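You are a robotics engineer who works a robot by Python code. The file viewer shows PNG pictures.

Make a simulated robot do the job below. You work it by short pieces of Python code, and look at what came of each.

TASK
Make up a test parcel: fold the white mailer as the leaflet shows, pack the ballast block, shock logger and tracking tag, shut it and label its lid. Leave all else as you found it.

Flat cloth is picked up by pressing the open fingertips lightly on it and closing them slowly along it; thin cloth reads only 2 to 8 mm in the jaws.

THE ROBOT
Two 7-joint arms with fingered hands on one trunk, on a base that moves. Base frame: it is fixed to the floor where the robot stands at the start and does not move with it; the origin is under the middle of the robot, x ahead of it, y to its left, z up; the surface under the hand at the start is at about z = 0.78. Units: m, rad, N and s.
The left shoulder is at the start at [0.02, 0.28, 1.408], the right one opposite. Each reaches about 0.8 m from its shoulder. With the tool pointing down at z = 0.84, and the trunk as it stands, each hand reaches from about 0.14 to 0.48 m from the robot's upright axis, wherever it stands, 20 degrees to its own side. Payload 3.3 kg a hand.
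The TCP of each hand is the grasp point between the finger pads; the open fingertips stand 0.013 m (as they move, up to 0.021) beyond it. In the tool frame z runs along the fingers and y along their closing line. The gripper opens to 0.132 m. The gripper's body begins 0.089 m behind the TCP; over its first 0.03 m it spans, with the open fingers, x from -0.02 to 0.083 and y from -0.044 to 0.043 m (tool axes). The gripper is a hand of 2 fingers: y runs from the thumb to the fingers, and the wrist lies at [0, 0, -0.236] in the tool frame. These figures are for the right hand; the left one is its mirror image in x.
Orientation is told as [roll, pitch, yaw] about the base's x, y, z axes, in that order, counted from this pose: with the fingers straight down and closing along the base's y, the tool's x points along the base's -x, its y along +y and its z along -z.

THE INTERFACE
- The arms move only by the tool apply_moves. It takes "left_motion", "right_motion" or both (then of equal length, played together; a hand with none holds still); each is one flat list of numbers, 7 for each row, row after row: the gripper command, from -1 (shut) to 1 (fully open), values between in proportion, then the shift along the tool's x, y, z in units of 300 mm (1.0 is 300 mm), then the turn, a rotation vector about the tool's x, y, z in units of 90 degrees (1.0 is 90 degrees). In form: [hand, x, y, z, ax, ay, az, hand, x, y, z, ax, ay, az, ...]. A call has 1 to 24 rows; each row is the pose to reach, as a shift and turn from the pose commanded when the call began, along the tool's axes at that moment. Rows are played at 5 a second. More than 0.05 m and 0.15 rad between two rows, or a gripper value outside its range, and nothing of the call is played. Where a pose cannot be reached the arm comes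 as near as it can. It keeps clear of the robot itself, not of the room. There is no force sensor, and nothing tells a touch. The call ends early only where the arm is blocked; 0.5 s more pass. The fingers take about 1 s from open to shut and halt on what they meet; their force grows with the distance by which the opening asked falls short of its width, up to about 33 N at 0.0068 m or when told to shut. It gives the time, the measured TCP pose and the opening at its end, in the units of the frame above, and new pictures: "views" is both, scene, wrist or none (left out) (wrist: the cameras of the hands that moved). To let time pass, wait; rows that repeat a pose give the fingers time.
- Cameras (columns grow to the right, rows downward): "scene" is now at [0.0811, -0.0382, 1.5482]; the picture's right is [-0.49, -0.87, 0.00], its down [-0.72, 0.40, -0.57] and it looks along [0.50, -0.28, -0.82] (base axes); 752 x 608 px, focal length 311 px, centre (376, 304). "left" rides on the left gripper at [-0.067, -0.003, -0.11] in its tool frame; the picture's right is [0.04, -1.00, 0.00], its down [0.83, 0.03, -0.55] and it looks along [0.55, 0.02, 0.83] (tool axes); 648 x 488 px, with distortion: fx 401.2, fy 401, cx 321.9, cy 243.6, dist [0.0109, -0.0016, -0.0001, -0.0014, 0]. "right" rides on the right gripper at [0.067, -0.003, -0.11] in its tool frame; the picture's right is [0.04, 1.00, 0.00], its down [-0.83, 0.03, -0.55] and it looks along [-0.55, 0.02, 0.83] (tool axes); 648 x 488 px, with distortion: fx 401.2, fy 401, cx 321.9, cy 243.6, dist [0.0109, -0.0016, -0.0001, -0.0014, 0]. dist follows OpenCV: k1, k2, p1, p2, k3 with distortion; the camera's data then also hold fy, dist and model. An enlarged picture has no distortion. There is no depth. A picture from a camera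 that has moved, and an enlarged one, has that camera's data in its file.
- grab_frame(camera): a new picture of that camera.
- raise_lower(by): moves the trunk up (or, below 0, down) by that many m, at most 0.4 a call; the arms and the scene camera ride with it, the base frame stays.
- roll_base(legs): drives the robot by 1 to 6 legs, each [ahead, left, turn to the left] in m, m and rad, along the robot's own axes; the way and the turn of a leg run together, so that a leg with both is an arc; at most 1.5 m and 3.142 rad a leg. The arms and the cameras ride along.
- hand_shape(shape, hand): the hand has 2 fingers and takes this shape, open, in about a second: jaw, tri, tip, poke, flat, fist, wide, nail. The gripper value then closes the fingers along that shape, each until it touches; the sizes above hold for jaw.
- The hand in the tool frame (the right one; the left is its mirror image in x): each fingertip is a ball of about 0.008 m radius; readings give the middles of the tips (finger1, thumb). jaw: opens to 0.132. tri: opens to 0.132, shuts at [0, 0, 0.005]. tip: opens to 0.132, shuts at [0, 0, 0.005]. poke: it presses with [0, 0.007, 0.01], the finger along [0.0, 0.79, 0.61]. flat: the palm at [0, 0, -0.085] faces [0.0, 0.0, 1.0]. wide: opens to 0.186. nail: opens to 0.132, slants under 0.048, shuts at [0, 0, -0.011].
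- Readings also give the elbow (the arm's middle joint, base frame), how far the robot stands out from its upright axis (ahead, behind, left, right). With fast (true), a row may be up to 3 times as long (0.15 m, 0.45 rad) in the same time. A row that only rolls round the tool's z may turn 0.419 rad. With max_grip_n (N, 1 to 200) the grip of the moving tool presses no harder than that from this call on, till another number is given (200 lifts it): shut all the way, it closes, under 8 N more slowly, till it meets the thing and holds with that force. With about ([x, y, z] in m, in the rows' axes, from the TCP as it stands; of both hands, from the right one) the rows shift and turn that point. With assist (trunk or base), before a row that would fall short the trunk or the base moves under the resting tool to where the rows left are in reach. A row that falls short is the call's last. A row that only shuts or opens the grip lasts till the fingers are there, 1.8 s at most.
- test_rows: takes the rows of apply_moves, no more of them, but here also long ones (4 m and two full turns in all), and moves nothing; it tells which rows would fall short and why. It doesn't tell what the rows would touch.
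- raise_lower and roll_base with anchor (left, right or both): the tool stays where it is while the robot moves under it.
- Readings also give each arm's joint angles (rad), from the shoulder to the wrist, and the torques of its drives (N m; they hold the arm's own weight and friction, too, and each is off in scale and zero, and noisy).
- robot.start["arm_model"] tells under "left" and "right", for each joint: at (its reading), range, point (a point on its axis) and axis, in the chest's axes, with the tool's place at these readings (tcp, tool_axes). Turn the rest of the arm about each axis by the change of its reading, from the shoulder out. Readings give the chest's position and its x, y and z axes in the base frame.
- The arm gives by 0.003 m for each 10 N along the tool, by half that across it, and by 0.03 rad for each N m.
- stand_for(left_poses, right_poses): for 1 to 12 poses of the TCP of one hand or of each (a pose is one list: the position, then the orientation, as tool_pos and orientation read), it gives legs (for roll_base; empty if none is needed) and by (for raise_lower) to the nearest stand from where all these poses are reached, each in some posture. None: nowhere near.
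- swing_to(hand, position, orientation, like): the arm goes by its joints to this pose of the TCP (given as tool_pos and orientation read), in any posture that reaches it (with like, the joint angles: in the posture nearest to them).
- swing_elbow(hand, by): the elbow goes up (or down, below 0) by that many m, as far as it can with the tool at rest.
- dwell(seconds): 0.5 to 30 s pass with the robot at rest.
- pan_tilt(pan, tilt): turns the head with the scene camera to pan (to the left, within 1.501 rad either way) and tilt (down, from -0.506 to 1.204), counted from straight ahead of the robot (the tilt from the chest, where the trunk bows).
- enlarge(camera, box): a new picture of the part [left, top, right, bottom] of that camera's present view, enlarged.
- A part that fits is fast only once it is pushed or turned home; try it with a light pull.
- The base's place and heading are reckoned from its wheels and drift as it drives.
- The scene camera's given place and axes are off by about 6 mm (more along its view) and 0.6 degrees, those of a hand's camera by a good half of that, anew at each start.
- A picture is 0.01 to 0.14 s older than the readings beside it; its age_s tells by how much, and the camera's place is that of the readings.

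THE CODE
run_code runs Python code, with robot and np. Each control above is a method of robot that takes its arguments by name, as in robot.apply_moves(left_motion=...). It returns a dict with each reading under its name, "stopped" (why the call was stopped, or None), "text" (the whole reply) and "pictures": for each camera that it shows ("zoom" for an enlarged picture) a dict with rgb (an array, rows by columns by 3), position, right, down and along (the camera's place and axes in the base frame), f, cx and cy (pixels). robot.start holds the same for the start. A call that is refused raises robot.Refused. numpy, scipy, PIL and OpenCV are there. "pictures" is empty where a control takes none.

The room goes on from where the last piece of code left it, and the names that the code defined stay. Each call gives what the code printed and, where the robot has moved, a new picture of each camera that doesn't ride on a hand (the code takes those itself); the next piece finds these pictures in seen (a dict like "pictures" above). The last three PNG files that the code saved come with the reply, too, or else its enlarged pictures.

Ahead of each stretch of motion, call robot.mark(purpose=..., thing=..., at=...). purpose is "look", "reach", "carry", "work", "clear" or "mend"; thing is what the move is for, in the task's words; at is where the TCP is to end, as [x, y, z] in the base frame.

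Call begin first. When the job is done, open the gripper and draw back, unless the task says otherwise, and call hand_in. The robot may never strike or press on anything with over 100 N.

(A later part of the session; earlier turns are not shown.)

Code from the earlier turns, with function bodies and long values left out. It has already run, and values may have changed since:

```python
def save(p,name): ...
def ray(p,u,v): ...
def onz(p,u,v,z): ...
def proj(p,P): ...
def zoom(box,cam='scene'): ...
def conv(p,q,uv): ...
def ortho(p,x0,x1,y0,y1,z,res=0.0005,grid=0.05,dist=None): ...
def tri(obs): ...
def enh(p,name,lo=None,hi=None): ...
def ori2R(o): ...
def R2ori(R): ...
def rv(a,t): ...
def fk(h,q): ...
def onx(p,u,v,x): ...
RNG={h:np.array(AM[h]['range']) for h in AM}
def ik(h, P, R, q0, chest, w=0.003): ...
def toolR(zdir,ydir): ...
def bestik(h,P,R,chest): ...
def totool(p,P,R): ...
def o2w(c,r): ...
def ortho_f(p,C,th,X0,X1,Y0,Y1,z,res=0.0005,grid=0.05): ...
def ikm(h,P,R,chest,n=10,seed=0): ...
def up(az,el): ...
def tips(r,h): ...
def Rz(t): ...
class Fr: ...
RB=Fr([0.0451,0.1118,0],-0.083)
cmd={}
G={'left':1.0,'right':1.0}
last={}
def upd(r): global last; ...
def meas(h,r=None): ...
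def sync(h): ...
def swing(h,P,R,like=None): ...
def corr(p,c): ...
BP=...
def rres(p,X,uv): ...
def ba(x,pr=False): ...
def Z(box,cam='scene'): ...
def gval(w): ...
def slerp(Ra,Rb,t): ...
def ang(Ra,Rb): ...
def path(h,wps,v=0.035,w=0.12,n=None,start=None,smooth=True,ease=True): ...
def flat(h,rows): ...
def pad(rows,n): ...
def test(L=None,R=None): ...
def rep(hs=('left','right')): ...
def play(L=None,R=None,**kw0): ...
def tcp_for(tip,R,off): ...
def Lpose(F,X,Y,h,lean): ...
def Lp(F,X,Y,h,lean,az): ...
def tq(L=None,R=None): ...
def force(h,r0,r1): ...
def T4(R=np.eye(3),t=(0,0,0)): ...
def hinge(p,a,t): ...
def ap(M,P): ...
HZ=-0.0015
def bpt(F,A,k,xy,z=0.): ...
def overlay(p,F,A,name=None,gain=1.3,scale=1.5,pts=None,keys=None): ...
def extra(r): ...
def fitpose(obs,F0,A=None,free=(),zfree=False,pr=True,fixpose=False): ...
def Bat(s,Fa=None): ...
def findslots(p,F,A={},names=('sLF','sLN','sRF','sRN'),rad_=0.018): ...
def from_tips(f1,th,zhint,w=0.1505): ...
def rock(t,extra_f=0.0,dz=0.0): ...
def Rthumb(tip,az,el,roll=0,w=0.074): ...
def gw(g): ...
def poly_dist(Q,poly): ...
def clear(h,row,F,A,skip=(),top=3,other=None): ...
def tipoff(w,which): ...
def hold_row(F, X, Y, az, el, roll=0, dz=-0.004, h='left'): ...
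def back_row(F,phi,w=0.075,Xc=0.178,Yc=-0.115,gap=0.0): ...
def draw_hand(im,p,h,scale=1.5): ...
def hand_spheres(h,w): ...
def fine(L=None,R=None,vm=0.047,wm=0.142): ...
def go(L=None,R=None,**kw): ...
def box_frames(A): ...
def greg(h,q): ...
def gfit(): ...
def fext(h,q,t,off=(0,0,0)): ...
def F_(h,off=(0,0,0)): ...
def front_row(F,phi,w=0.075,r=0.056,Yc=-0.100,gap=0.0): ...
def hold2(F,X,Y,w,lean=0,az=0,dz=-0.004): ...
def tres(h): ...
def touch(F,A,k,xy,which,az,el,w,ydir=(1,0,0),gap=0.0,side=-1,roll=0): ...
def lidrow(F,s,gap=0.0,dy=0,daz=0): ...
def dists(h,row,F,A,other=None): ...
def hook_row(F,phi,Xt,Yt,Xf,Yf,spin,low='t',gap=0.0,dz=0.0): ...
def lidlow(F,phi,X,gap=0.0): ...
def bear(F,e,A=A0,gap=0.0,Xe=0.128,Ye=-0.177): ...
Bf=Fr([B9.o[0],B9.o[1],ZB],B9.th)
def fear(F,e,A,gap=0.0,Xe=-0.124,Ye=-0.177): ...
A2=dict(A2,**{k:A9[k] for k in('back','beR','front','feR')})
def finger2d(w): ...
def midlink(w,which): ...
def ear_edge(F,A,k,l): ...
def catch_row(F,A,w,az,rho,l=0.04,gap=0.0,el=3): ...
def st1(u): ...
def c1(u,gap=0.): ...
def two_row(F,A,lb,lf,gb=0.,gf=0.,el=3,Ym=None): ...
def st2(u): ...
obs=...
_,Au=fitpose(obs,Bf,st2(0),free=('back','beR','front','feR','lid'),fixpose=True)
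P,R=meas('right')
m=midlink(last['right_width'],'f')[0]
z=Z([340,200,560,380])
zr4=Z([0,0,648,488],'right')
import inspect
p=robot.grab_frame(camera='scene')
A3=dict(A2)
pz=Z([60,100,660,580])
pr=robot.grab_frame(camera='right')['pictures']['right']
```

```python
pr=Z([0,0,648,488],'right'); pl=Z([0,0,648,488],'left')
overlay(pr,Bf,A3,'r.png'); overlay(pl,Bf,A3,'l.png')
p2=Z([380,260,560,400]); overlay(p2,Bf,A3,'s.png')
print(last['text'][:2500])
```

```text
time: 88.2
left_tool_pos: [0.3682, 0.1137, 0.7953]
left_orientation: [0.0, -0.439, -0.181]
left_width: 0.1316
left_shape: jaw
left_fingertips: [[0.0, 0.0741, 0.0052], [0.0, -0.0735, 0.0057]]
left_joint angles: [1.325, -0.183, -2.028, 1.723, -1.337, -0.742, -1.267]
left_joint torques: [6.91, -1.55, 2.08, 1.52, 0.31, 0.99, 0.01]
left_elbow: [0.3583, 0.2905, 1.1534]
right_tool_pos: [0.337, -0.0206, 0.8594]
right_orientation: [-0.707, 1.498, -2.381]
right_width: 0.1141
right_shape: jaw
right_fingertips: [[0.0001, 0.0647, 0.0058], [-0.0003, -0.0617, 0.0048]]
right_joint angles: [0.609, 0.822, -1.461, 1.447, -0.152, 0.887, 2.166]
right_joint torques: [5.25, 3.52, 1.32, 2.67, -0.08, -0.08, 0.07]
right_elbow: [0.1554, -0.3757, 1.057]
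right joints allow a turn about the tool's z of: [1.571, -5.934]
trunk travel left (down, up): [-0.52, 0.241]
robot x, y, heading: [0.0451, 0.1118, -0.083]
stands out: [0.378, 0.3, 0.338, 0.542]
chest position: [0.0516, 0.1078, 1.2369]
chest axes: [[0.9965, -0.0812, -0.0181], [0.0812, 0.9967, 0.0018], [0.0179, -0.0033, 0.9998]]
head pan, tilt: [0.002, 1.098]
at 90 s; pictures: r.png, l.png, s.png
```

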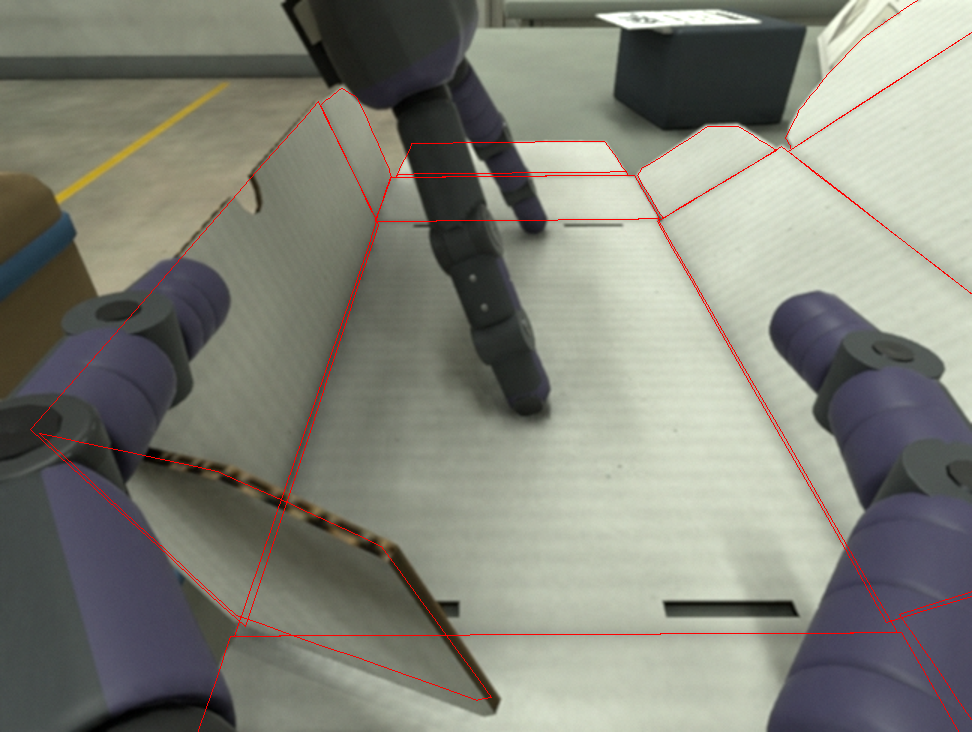

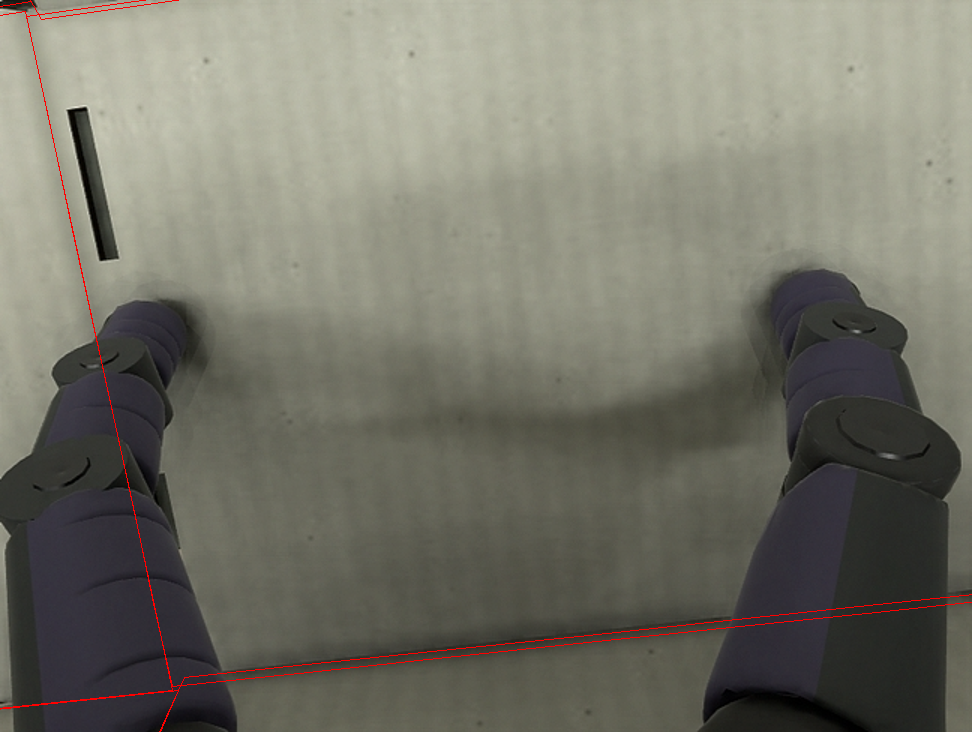

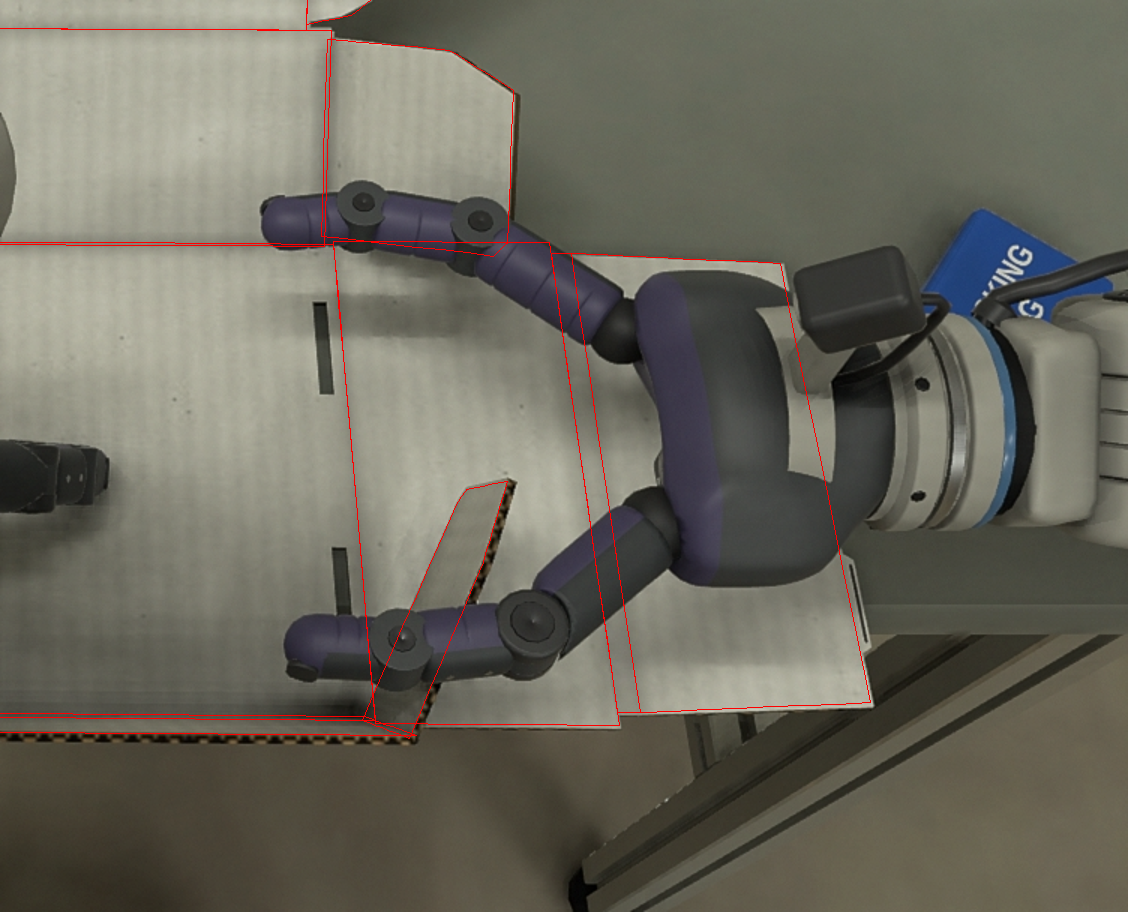

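```python
print(RNG['left'].round(2).tolist()); print(RNG['right'].round(2).tolist())
ch=np.array(last['chest position'])
RLh=Bf.r(toolR(up(-90,3),[1,0,0])); PLh=Bf.p([0,0.10,0.078])
print(ikm('left',PLh,RLh,ch))
RRh=Bf.r(toolR(up(90,3),[1,0,0])); PRh=Bf.p([0,-0.10,0.078])
print(ikm('right',PRh,RRh,ch))
```

```text
[[-1.15, 2.97], [-0.4, 2.57], [-2.57, 2.57], [0.03, 2.51], [-1.47, 1.47], [-2.01, 2.01], [-3.0, 3.0]]
[[-1.15, 2.97], [-0.4, 2.57], [-2.57, 2.57], [0.03, 2.51], [-1.47, 1.47], [-2.01, 2.01], [-3.0, 3.0]]
(np.float64(1.2249729730341942e-11), np.float64(0.6221403640168471), 5, array([ 0.6437,  0.5409, -1.1543,  1.0774, -0.8439,  0.9395,  1.7193]))
(np.float64(5.472149843634202e-11), np.float64(0.8728843589858418), 5, array([ 0.3554,  0.7946, -0.9767,  1.3898, -0.5932,  0.8649,  1.8642]))
at 90 s; pictures: none, as the robot has not moved
```

```python
A3=dict(front=71,back=35,lid=3,beR=52,feR=65)
def side_row(F,A,al,X=-0.068,s=0.058,az=70,el=-4,w=0.085,gap=0.0,h='right'):
    n='R' if h=='right' else 'L'; sg=-1 if h=='right' else 1
    return touch(F,dict(A,**{'side'+n:al}),'side'+n,(X,sg*(0.1265+s)),'f',-sg*az,el,w,gap=gap)
def stS(al):
    B=dict(A3,sideR=al); B['feR']=float(np.interp(al,[42,90,110],[65,90,135])); B['beR']=float(np.interp(al,[49,90,125],[52,90,120])); B['front']=float(np.interp(al,[110,120],[71,55])); return B
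Lrow=cmd['left']+(G['left'],)
for az in (60,70,80):
  for w in (0.085,):
    print('az',az,'w',w)
    for al in (0,15,45,75,90,105,118):
        r=side_row(Bf,A3,al,az=az,w=w); print(al,RB.inv(r[0]).round(3),clear('right',r,Bf,stS(al),skip=('ftip',),top=4,other=Lrow), '| thumb RB',RB.inv(r[0]+r[1]@tipoff(w,'t')).round(3))
print('left vs wall',[clear('left',Lrow,Bf,stS(al),skip=('ftip','ttip','fdist','tdist','fhub2','thub2'),top=2) for al in (110,118,125)])
for al in (0,118):
    r=side_row(Bf,A3,al); print(ikm('right',r[0],r[1],ch))
```

```text
az 60 w 0.085
0 [ 0.206 -0.169  0.773] fhub2-spR -0, fhub2-inR -0, fhub2-sideR 1, fdist-sideR 1 | thumb RB [ 0.164 -0.139  0.776]
15 [ 0.206 -0.17   0.789] fdist-sideR 3, fdist-spR 5, fhub2-spR 5, fhub2-inR 5 | thumb RB [ 0.164 -0.14   0.791]
45 [ 0.206 -0.159  0.817] fdist-sideR 8, fdist-spR 10, fhub2-sideR 14, fdist-inR 14 | thumb RB [ 0.165 -0.129  0.82 ]
75 [ 0.206 -0.136  0.837] fdist-sideR 10, fdist-spR 14, fhub2-sideR 18, fdist-inR 19 | thumb RB [ 0.165 -0.106  0.839]
90 [ 0.206 -0.121  0.841] fdist-sideR 10, fdist-feR 13, fdist-spR 16, fhub2-sideR 18 | thumb RB [ 0.165 -0.091  0.844]
105 [ 0.207 -0.106  0.842] fdist-sideR 9, fdist-feR 12, fhub2-feR 17, fdist-spR 17 | thumb RB [ 0.165 -0.076  0.844]
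118 [ 0.207 -0.093  0.839] fdist-sideR 8, fdist-feR 13, fhub2-sideR 15, fhub2-feR 16 | thumb RB [ 0.165 -0.063  0.842]
az 70 w 0.085
0 [ 0.203 -0.177  0.773] fhub2-spR -0, fhub2-inR -0, fhub1-inR 0, fdist-sideR 1 | thumb RB [ 0.157 -0.155  0.774]
15 [ 0.203 -0.178  0.788] fdist-sideR 3, fdist-spR 5, fhub2-spR 5, fhub2-inR 5 | thumb RB [ 0.157 -0.155  0.79 ]
45 [ 0.203 -0.168  0.817] fdist-sideR 8, fdist-spR 10, fdist-inR 14, fhub2-sideR 14 | thumb RB [ 0.157 -0.145  0.818]
75 [ 0.203 -0.144  0.836] fdist-sideR 10, fdist-spR 14, fdist-inR 19, fhub2-sideR 19 | thumb RB [ 0.157 -0.121  0.838]
90 [ 0.203 -0.129  0.841] fdist-sideR 11, fdist-feR 14, fdist-spR 16, fhub2-sideR 19 | thumb RB [ 0.157 -0.107  0.842]
105 [ 0.203 -0.114  0.841] fdist-sideR 10, fdist-feR 13, fdist-spR 18, fhub2-sideR 18 | thumb RB [ 0.158 -0.091  0.843]
118 [ 0.204 -0.101  0.839] fdist-sideR 9, fdist-feR 14, fhub2-sideR 16, fdist-spR 18 | thumb RB [ 0.158 -0.078  0.84 ]
az 80 w 0.085
0 [ 0.201 -0.186  0.772] fhub2-spR -0, fhub2-inR -0, fhub1-inR -0, fdist-sideR 1 | thumb RB [ 0.152 -0.172  0.773]
15 [ 0.201 -0.187  0.787] fdist-sideR 4, fdist-spR 5, fhub2-spR 5, fhub2-inR 5 | thumb RB [ 0.152 -0.172  0.788]
45 [ 0.201 -0.176  0.816] fdist-sideR 8, fdist-spR 10, fdist-inR 14, fhub2-sideR 14 | thumb RB [ 0.152 -0.162  0.817]
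75 [ 0.202 -0.153  0.835] fdist-sideR 11, fdist-spR 15, fdist-inR 19, fhub2-sideR 19 | thumb RB [ 0.152 -0.138  0.836]
90 [ 0.202 -0.138  0.84 ] fdist-sideR 11, fdist-feR 14, fdist-spR 16, fhub2-sideR 20 | thumb RB [ 0.153 -0.124  0.841]
105 [ 0.202 -0.123  0.841] fdist-sideR 10, fdist-feR 15, fdist-spR 18, fhub2-sideR 19 | thumb RB [ 0.153 -0.108  0.842]
118 [ 0.202 -0.11   0.838] fdist-sideR 9, fdist-feR 15, fhub2-sideR 16, fdist-spR 19 | thumb RB [ 0.153 -0.095  0.839]
left vs wall ['fmid-base 23, tmid-base 23', 'fmid-base 23, tmid-base 23', 'fmid-base 23, tmid-base 23']
(np.float64(1.9784365666304596e-12), np.float64(0.8017669116216388), 6, array([-0.1487,  0.7272, -1.1171,  1.1247,  0.3342,  1.2054,  2.0619]))
(np.float64(1.6507161406526383e-09), np.float64(0.8854668910052661), 4, array([-0.1424,  0.8362, -1.1926,  1.6278,  0.2907,  0.8007,  1.9397]))
at 90 s; pictures: none, as the robot has not moved
```

```python
sr=lambda al,**k: side_row(Bf,A3,al,**dict(dict(az=78,el=-6,X=float(np.interp(al,[0,15,60],[-0.068,-0.068,-0.06]))),**k))
P0,R0c=cmd['right']; s0=sr(0,gap=0.006); Rs=s0[1]
print(Bf.inv(P0),Bf.inv(s0[0]))
wp=[(P0+[0,0,0.016],R0c,G['right']),(Bf.p([-0.045,-0.175,0.097]),slerp(R0c,Rs,0.3),gval(0.10)),(Bf.p([-0.135,-0.195,0.075]),slerp(R0c,Rs,0.7),gval(0.085)),
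    (Bf.p([-0.162,-0.185,0.012]),Rs,gval(0.085)),(s0[0]+Bf.R@[-0.036,0,-0.006],Rs,gval(0.085)),s0]
ap1=path('right',wp,v=0.025)
for r in ap1: print(Bf.inv(r[0]).round(3),clear('right',r,Bf,A3,top=3,other=Lrow))
arc1=[sr(a) for a in (0,6,14,24,35,46,57,68,78,87,95,102,108,113)]
print(tq(None,fine(None,ap1+arc1)[1]))
```

```text
[-0.0192 -0.1012  0.0764] [-0.1189 -0.1789 -0.0169]
[-0.02  -0.104  0.086] tmid-feR 8, thub1-feR 11, thub2-feR 11
[-0.026 -0.121  0.094] thub2-feR 15, tdist-feR 18, tmid-feR 18
[-0.034 -0.143  0.095] ttip-feR 19, tdist-feR 22, thub2-feR 26
[-0.044 -0.163  0.095] ttip-feR 29, ttip-front 35, tdist-feR 36
[-0.059 -0.176  0.093] ftip-feR 32, fdist-feR 38, ttip-feR 42
[-0.08  -0.183  0.088] ftip-feR 22, fdist-feR 32, fhub2-feR 40
[-0.102 -0.188  0.083] ftip-feR 28, fdist-feR 37, fhub2-feR 45
[-0.123 -0.192  0.075] ftip-feR 40, fdist-feR 49, fhub2-feR 57
[-0.139 -0.192  0.062] fhub1-inR 45, fmid-inR 49, fprox-inR 49
[-0.149 -0.19   0.042] fhub1-inR 30, fmid-inR 33, fhub2-inR 33
[-0.156 -0.186  0.02 ] fhub2-sideR 20, fhub1-inR 20, fdist-sideR 20
[-0.158 -0.182 -0.002] fhub2-sideR 15, fdist-sideR 15, ftip-sideR 16
[-0.148 -0.18  -0.016] ftip-sideR 12, fhub2-sideR 12, fdist-sideR 12
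[-0.129 -0.179 -0.019] fhub2-spR 8, fhub2-inR 8, ftip-sideR 8
[-0.119 -0.179 -0.017] fhub2-spR 6, fhub2-inR 6, ftip-sideR 6
every row is in reach
at 90 s; pictures: scene
```

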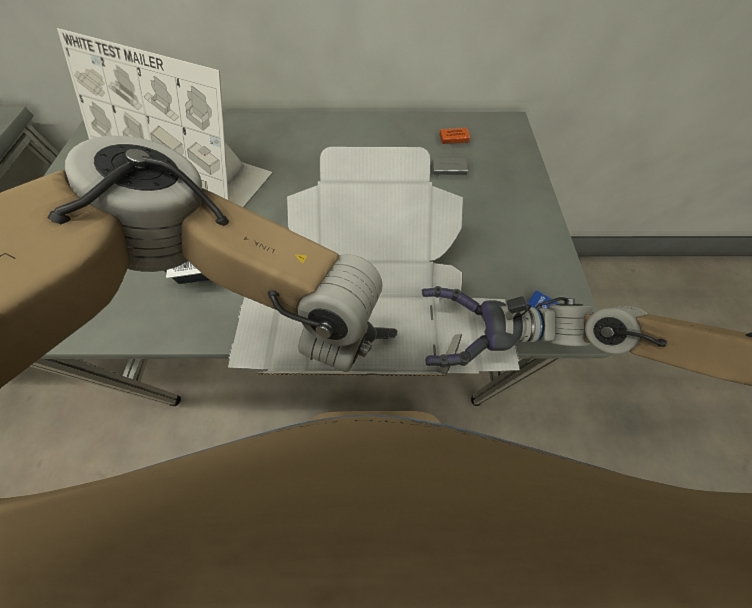

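```python
robot.mark(purpose='reach',thing='right side wall of the white mailer',at=[float(x) for x in s0[0]])
r=go(R=ap1)
robot.mark(purpose='work',thing='right side wall of the white mailer',at=[float(x) for x in arc1[9][0]])
r=go(R=arc1[:10])
print(F_('left'),F_('right'))
A4=stS(87)
p1=Z([300,200,600,440]); overlay(p1,Bf,A4,'s.png')
pr=Z([0,0,648,488],'right'); overlay(pr,Bf,A4,'r.png')
```

```text
right RB [ 0.1998 -0.1832  0.7659] err mm [-1.5  1.3 -0.4] rot [ 0.003  0.002 -0.003] w 0.0821 
   q [0.113, 0.67, -1.306, 0.923, 0.201, 1.374, 2.047] tau [2.03, 4.15, 0.56, 2.2, 0.38, 0.46, -0.04] tips [[-0.0002, 0.0509, 0.0051], [-0.0002, -0.0511, 0.0051]]
t 93.6 chest [0.0519, 0.1069, 1.2376]
right RB [ 0.21   -0.1407  0.8396] err mm [ 0.1 -1.  -0.1] rot [-0.     0.003 -0.005] w 0.0883 
   q [0.155, 0.883, -1.393, 1.484, 0.257, 0.998, 2.077] tau [2.98, 3.71, 0.9, 6.24, 0.35, 0.66, -0.09] tips [[-0.0002, 0.0522, 0.0043], [-0.0002, -0.0511, 0.0051]]
t 96.1 chest [0.0531, 0.1078, 1.2383]
[-2.1  1.  -7.7] [-0.1  7.1  1. ]
at 96 s; pictures: scene, s.png, r.png
```

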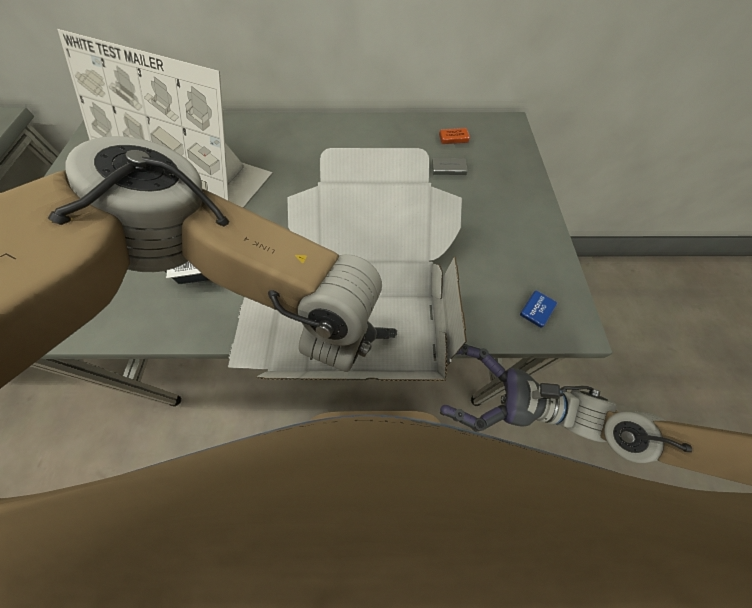

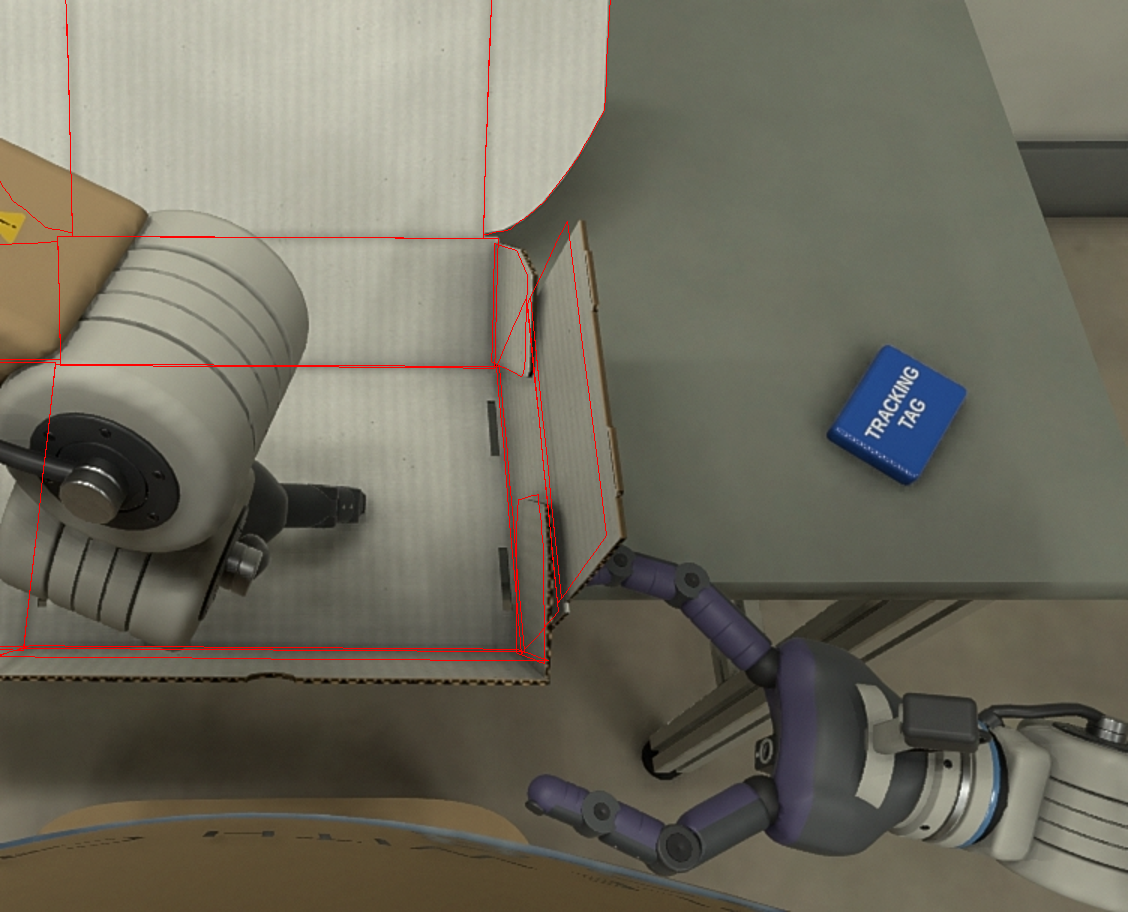

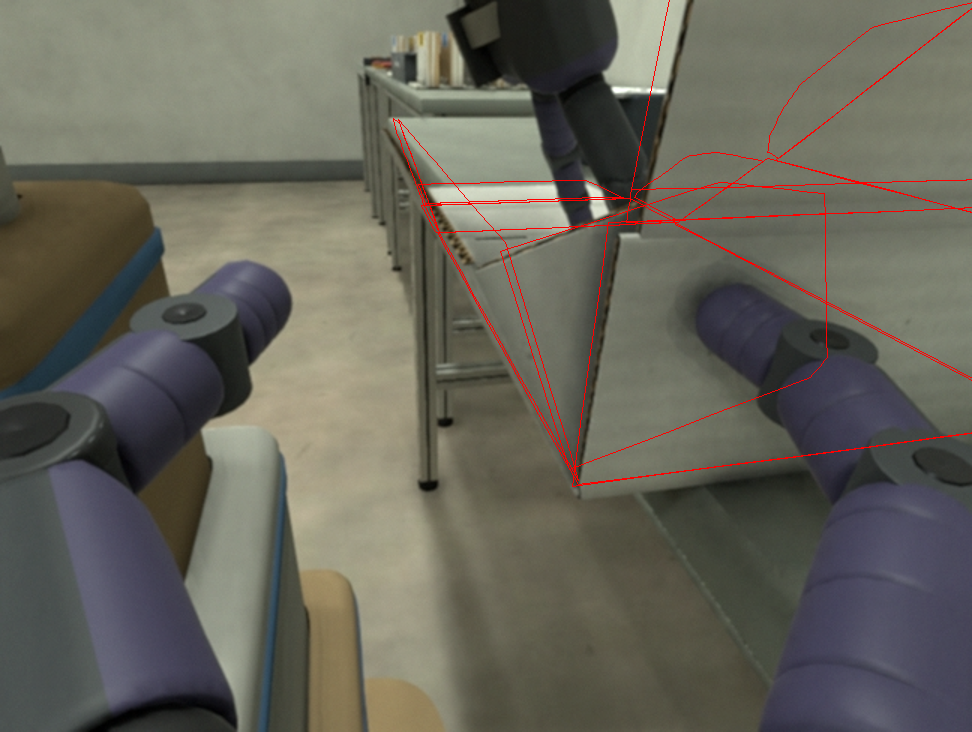

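```python
arc2=[sr(a) for a in (96,104,111,117,121)]
A5=dict(A3,front=66,sideR=58,feR=70,beR=60)
pinR=hold2(Bf,0.0,-0.025,0.132,lean=10,dz=-0.0035)
print('pin',Bf.inv(pinR[0]),[Bf.inv(pinR[0]+pinR[1]@tipoff(0.132,k)).round(3) for k in 'ft'])
for B in (A5,dict(A5,front=90,back=90,feR=90,beR=90,feL=125,beL=125)):
    print(clear('right',pinR,Bf,B,skip=('ftip','ttip','fdist','tdist','fhub2','thub2'),top=5))
print(ikm('right',pinR[0],pinR[1],ch))
s=ikm('right',pinR[0],pinR[1],ch); print(RB.inv(fk('right',s[3])[2]+ch).round(3))
def fearL(F,e,A,gap=0.0,Xe=-0.124,Ye=0.177): 
    return touch(F,dict(A,feL=e),'feL',(Xe,Ye),'t',-np.interp(e,[0,130],[90,88]),28,np.interp(e,[0,70],[0.07,0.04]),gap=gap)
def bearL(F,e,A,gap=0.0,Xe=0.128,Ye=0.177): 
    return touch(F,dict(A,beL=e),'beL',(Xe,Ye),'f',-88,np.interp(e,[0,60],[16,26]),0.07,gap=gap,roll=-np.interp(e,[0,60],[12,0]))
for e in (0,20,45,70,90,110,125):
    r=fearL(Bf,e,A5); print('fe',e,Bf.inv(r[0]).round(3),clear('left',r,Bf,dict(A5,feL=e),skip=('ttip',),top=4,other=pinR))
for e in (0,20,45,70,90,110,125):
    r=bearL(Bf,e,A5); print('be',e,Bf.inv(r[0]).round(3),clear('left',r,Bf,dict(A5,feL=62,beL=e),skip=('ftip',),top=4,other=pinR), round(dists('left',r,Bf,A5)[0]['disp'].min(),3))
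```

```text
pin [-0.0009 -0.025   0.0084] [array([-0.   ,  0.05 ,  0.003]), array([ 0.   , -0.1  ,  0.003])]
fmid-base 25, tmid-base 25, fmid-table 28, tmid-table 28, cam-front 36
tmid-feR 23, tmid-beR 24, fmid-base 25, tmid-base 25, cam-front 26
(np.float64(2.6462167386432023e-07), np.float64(0.2965111383830161), 2, array([ 1.4233, -0.1049, -2.0452,  1.6349, -1.1675, -0.3403,  1.8439]))
[[ 0.04  -0.214  1.238]
 [ 0.045 -0.28   1.238]
 [ 0.13  -0.264  1.225]
 [ 0.322 -0.202  1.184]
 [ 0.291 -0.026  1.094]
 [ 0.28  -0.032  1.024]
 [ 0.29  -0.032  0.97 ]]
fe 0 [-0.065  0.181  0.035] thub2-feL 0, tdist-feL 1, tmid-feL 3, thub1-feL 17
fe 20 [-0.052  0.182  0.043] tdist-feL 4, thub2-feL 7, tmid-feL 13, thub1-feL 25
fe 45 [-0.037  0.173  0.052] tdist-feL 7, thub2-feL 13, tmid-feL 22, ftip-feL 29
fe 70 [-0.028  0.156  0.058] tdist-feL 9, thub2-feL 16, ftip-feL 17, fdist-feL 25
fe 90 [-0.022  0.138  0.061] tdist-feL 8, thub2-feL 15, ftip-feL 21, tmid-feL 25
fe 110 [-0.022  0.12   0.061] tdist-feL 7, thub2-feL 12, tmid-feL 20, ftip-feL 29
fe 125 [-0.025  0.106  0.06 ] tdist-feL 5, thub2-feL 8, tmid-feL 15, thub1-feL 24
be 0 [0.083 0.178 0.026] fhub2-beL -2, fdist-beL -1, fmid-beL 1, fdist-table 13 -0.036
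be 20 [0.071 0.179 0.039] fdist-beL 2, fhub2-beL 3, fmid-beL 8, fhub1-beL 22 -0.016
be 45 [0.058 0.171 0.054] fdist-beL 5, fhub2-beL 9, fmid-beL 16, fhub1-beL 30 0.011
be 70 [0.049 0.154 0.065] fdist-beL 8, fhub2-beL 14, fmid-beL 24, thub2-feL 24 0.033
be 90 [0.045 0.137 0.07 ] fdist-beL 9, fhub2-beL 17, tmid-feL 22, thub1-feL 23 0.045
be 110 [0.045 0.118 0.07 ] fdist-beL 10, fhub2-beL 17, thub1-feL 18, tmid-feL 23 0.049
be 125 [0.048 0.104 0.067] fdist-beL 9, fhub2-beL 16, thub1-feL 22, fmid-beL 26 0.051
at 96 s; pictures: none, as the robot has not moved
```

```python
robot.mark(purpose='work',thing='right side wall of the white mailer',at=[float(x) for x in arc2[-1][0]])
r=go(R=arc2)
print(F_('left'),F_('right'))
pA=Z([300,200,600,440]); overlay(pA,Bf,stS(118),'a.png')
back=[sr(a) for a in (112,98,84,72,62,54,48)]
robot.mark(purpose='clear',thing='right side wall of the white mailer',at=[float(x) for x in back[-1][0]])
r=go(R=back)
p1=Z([300,200,600,440]); overlay(p1,Bf,A5,'s.png')
pr=Z([0,0,648,488],'right'); overlay(pr,Bf,A5,'r.png')
```

```text
right RB [ 0.2091 -0.1063  0.8361] err mm [-1.2 -1.  -1.1] rot [-0.    -0.003 -0.015] w 0.0853 
   q [0.164, 0.82, -1.405, 1.503, 0.239, 0.916, 2.035] tau [2.66, 1.15, 0.3, 6.75, -0.21, 0.38, 0.05] tips [[0.0, 0.0505, 0.0046], [-0.0002, -0.0511, 0.0051]]
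t 97.6 chest [0.0528, 0.1083, 1.2383]
[-0.4 -2.5 -9.2] [-0.4 11.2 -0.6]
right RB [ 0.2066 -0.1711  0.8184] err mm [-0.7  1.8 -0.3] rot [-0.002  0.002 -0.004] w 0.0837 
   q [0.117, 0.862, -1.337, 1.319, 0.236, 1.154, 2.08] tau [2.37, 4.54, 0.95, 3.94, 0.4, 0.43, -0.06] tips [[0.0003, 0.0508, 0.0053], [-0.0002, -0.0511, 0.0051]]
t 99.6 chest [0.0514, 0.1073, 1.2382]
at 100 s; pictures: scene, a.png, s.png, r.png
```

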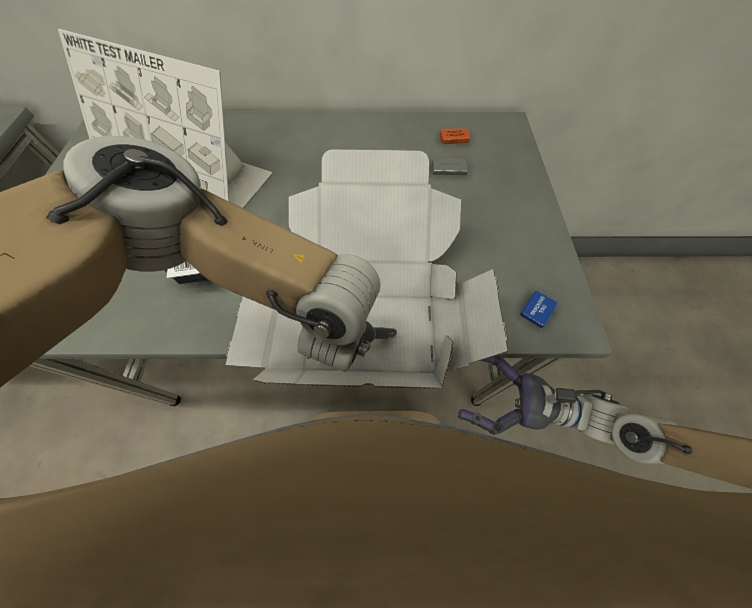

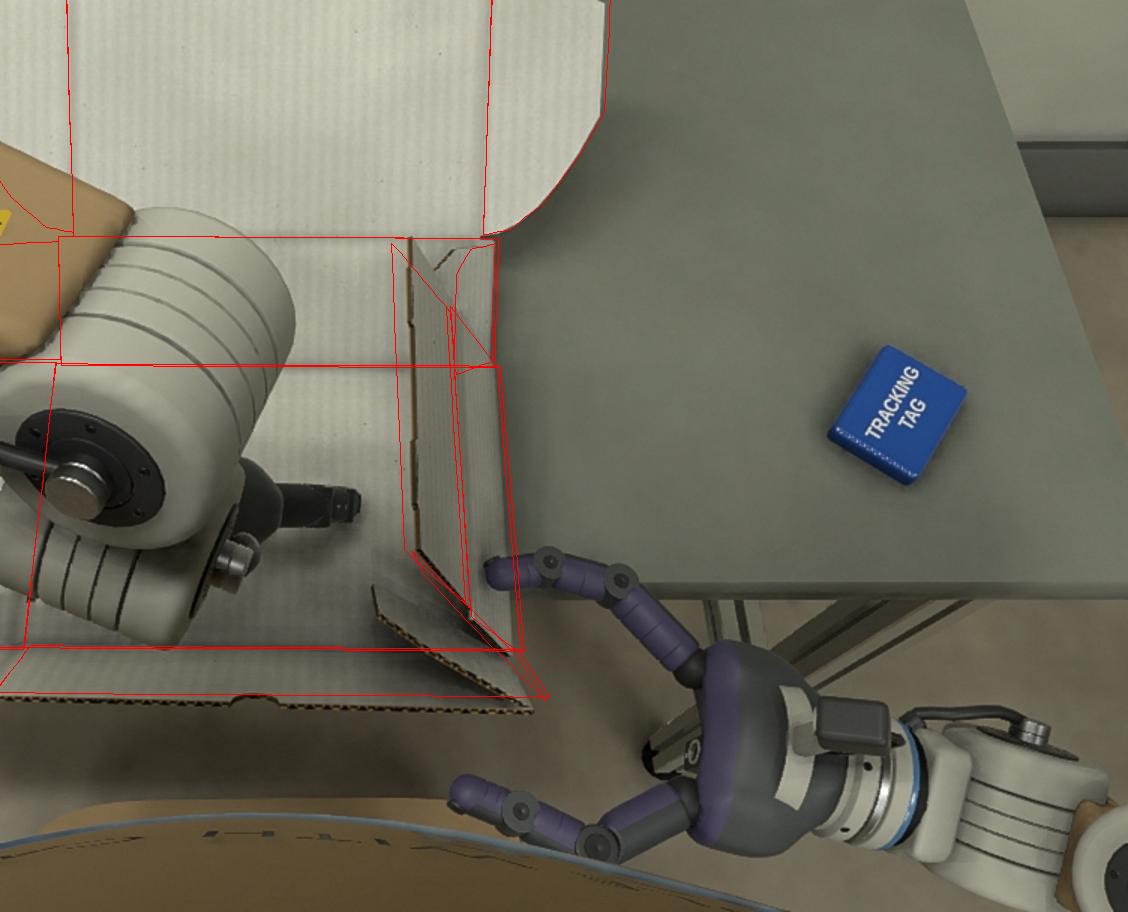

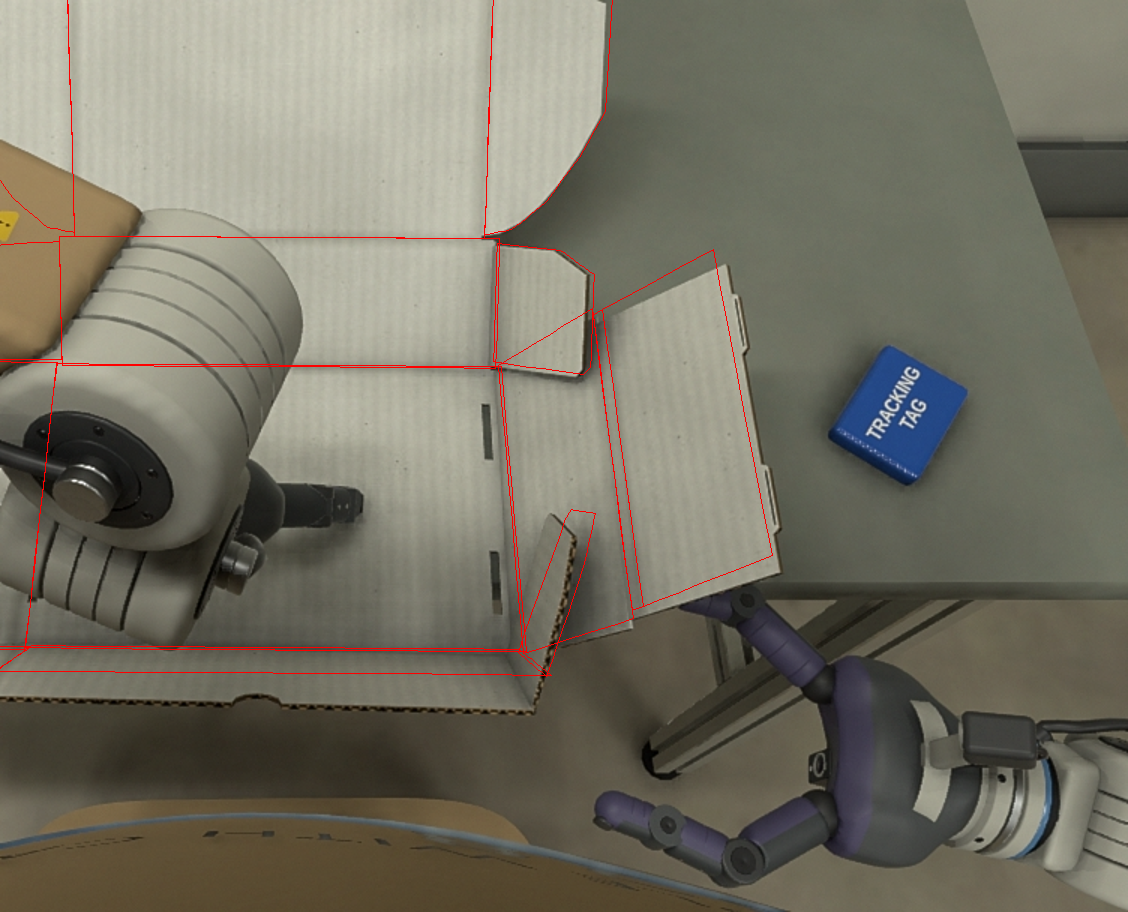

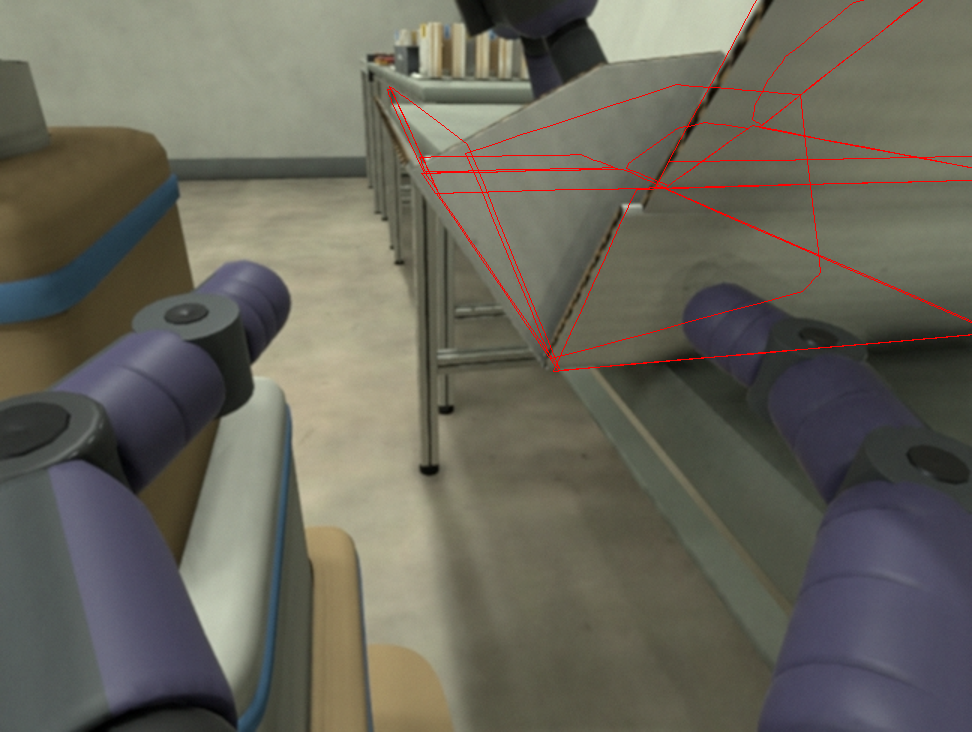

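```python
pS=Z([200,130,560,420]); overlay(pS,Bf,dict(A5,front=47,sideR=52,feR=76,beR=62),'s.png')
pL=Z([0,0,648,488],'left'); overlay(pL,Bf,dict(A5,front=47,sideR=52,feR=76,beR=62),'l.png')
```

```text
at 100 s; pictures: s.png, l.png
```

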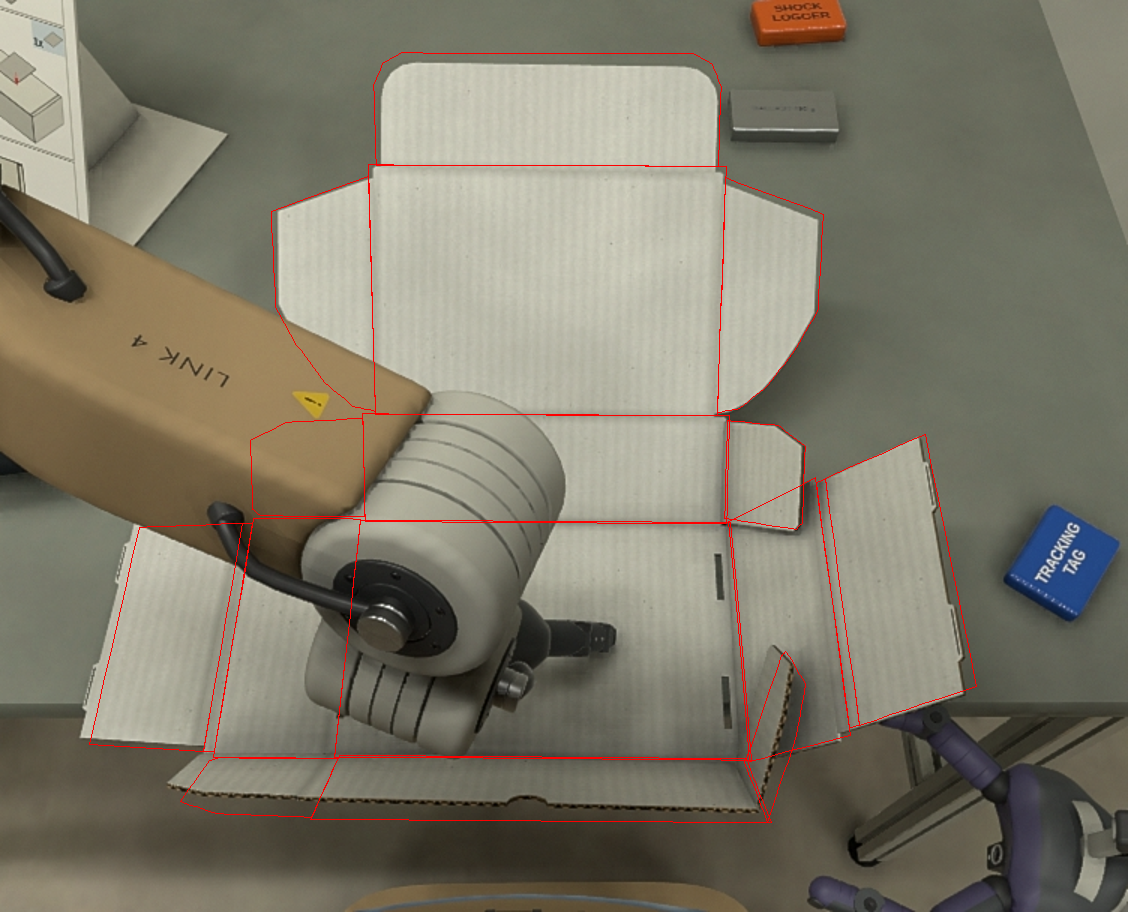

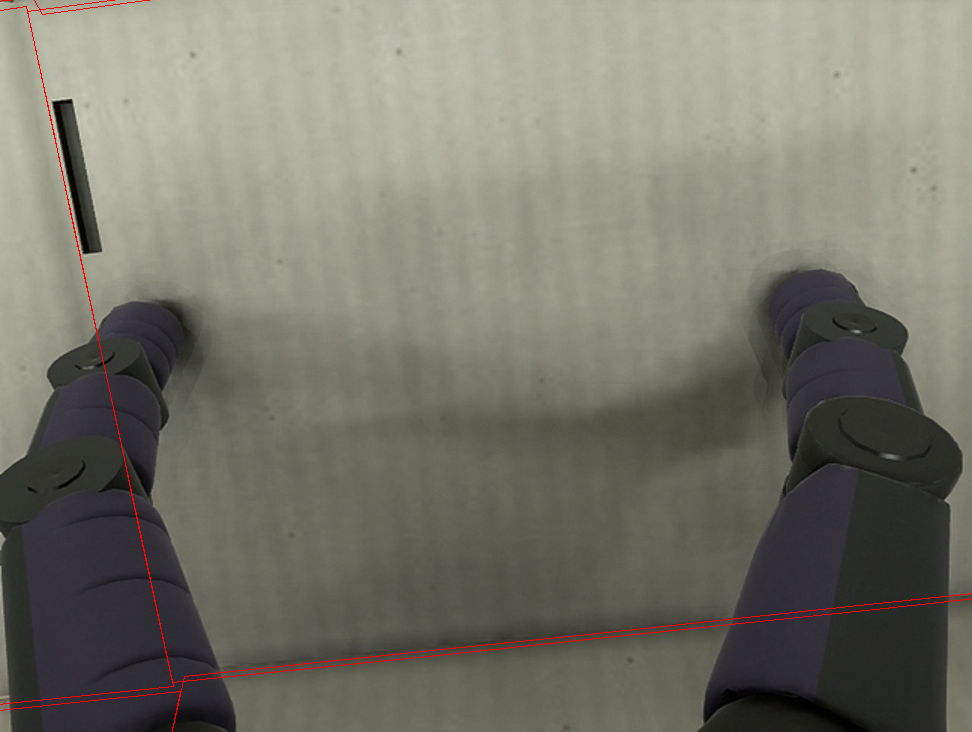

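```python
obs=[(pS,'inL',(-0.0755,0.277),(81,737),1.5),(pS,'base',(0.043,-0.1195),(719,577),1.5),(pS,'base',(-0.043,-0.1195),(726,702),1.5),
(pS,'sideR',(-0.083,-0.2),(841,740),1.5),(pS,'inR',(0.0755,-0.277),(919,436),1.5),(pS,'inR',(-0.0755,-0.277),(964,690),1.5),
(pS,'feL',(-0.137,0.2),(168,785),1.5),(pS,'front',(-0.154,-0.1235),(760,808),1.5),(pS,'dustR',(0.285,-0.179),(818,219),1.5),(pS,'dustL',(0.285,0.179),(279,214),1.5),
(pS,'feR',(-0.137,-0.2),(792,668),1.5),(pS,'beR',(0.137,-0.2),(803,446),1.5),(pL,'base',(0.043,0.1195),(77,176),1.5)]
Bn,A6=fitpose(obs,Bf,dict(A5,front=50,sideR=52,feR=76,beR=62),free=('front','back','sideR','feR','beR'))
overlay(pS,Bn,A6,'s.png')
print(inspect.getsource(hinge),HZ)
```

```text
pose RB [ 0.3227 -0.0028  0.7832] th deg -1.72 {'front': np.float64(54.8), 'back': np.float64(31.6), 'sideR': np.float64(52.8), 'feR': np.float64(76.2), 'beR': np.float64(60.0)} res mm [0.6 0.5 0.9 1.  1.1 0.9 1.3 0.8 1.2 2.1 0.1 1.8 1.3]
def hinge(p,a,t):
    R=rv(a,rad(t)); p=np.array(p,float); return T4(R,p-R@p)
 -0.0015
at 100 s; pictures: s.png
```

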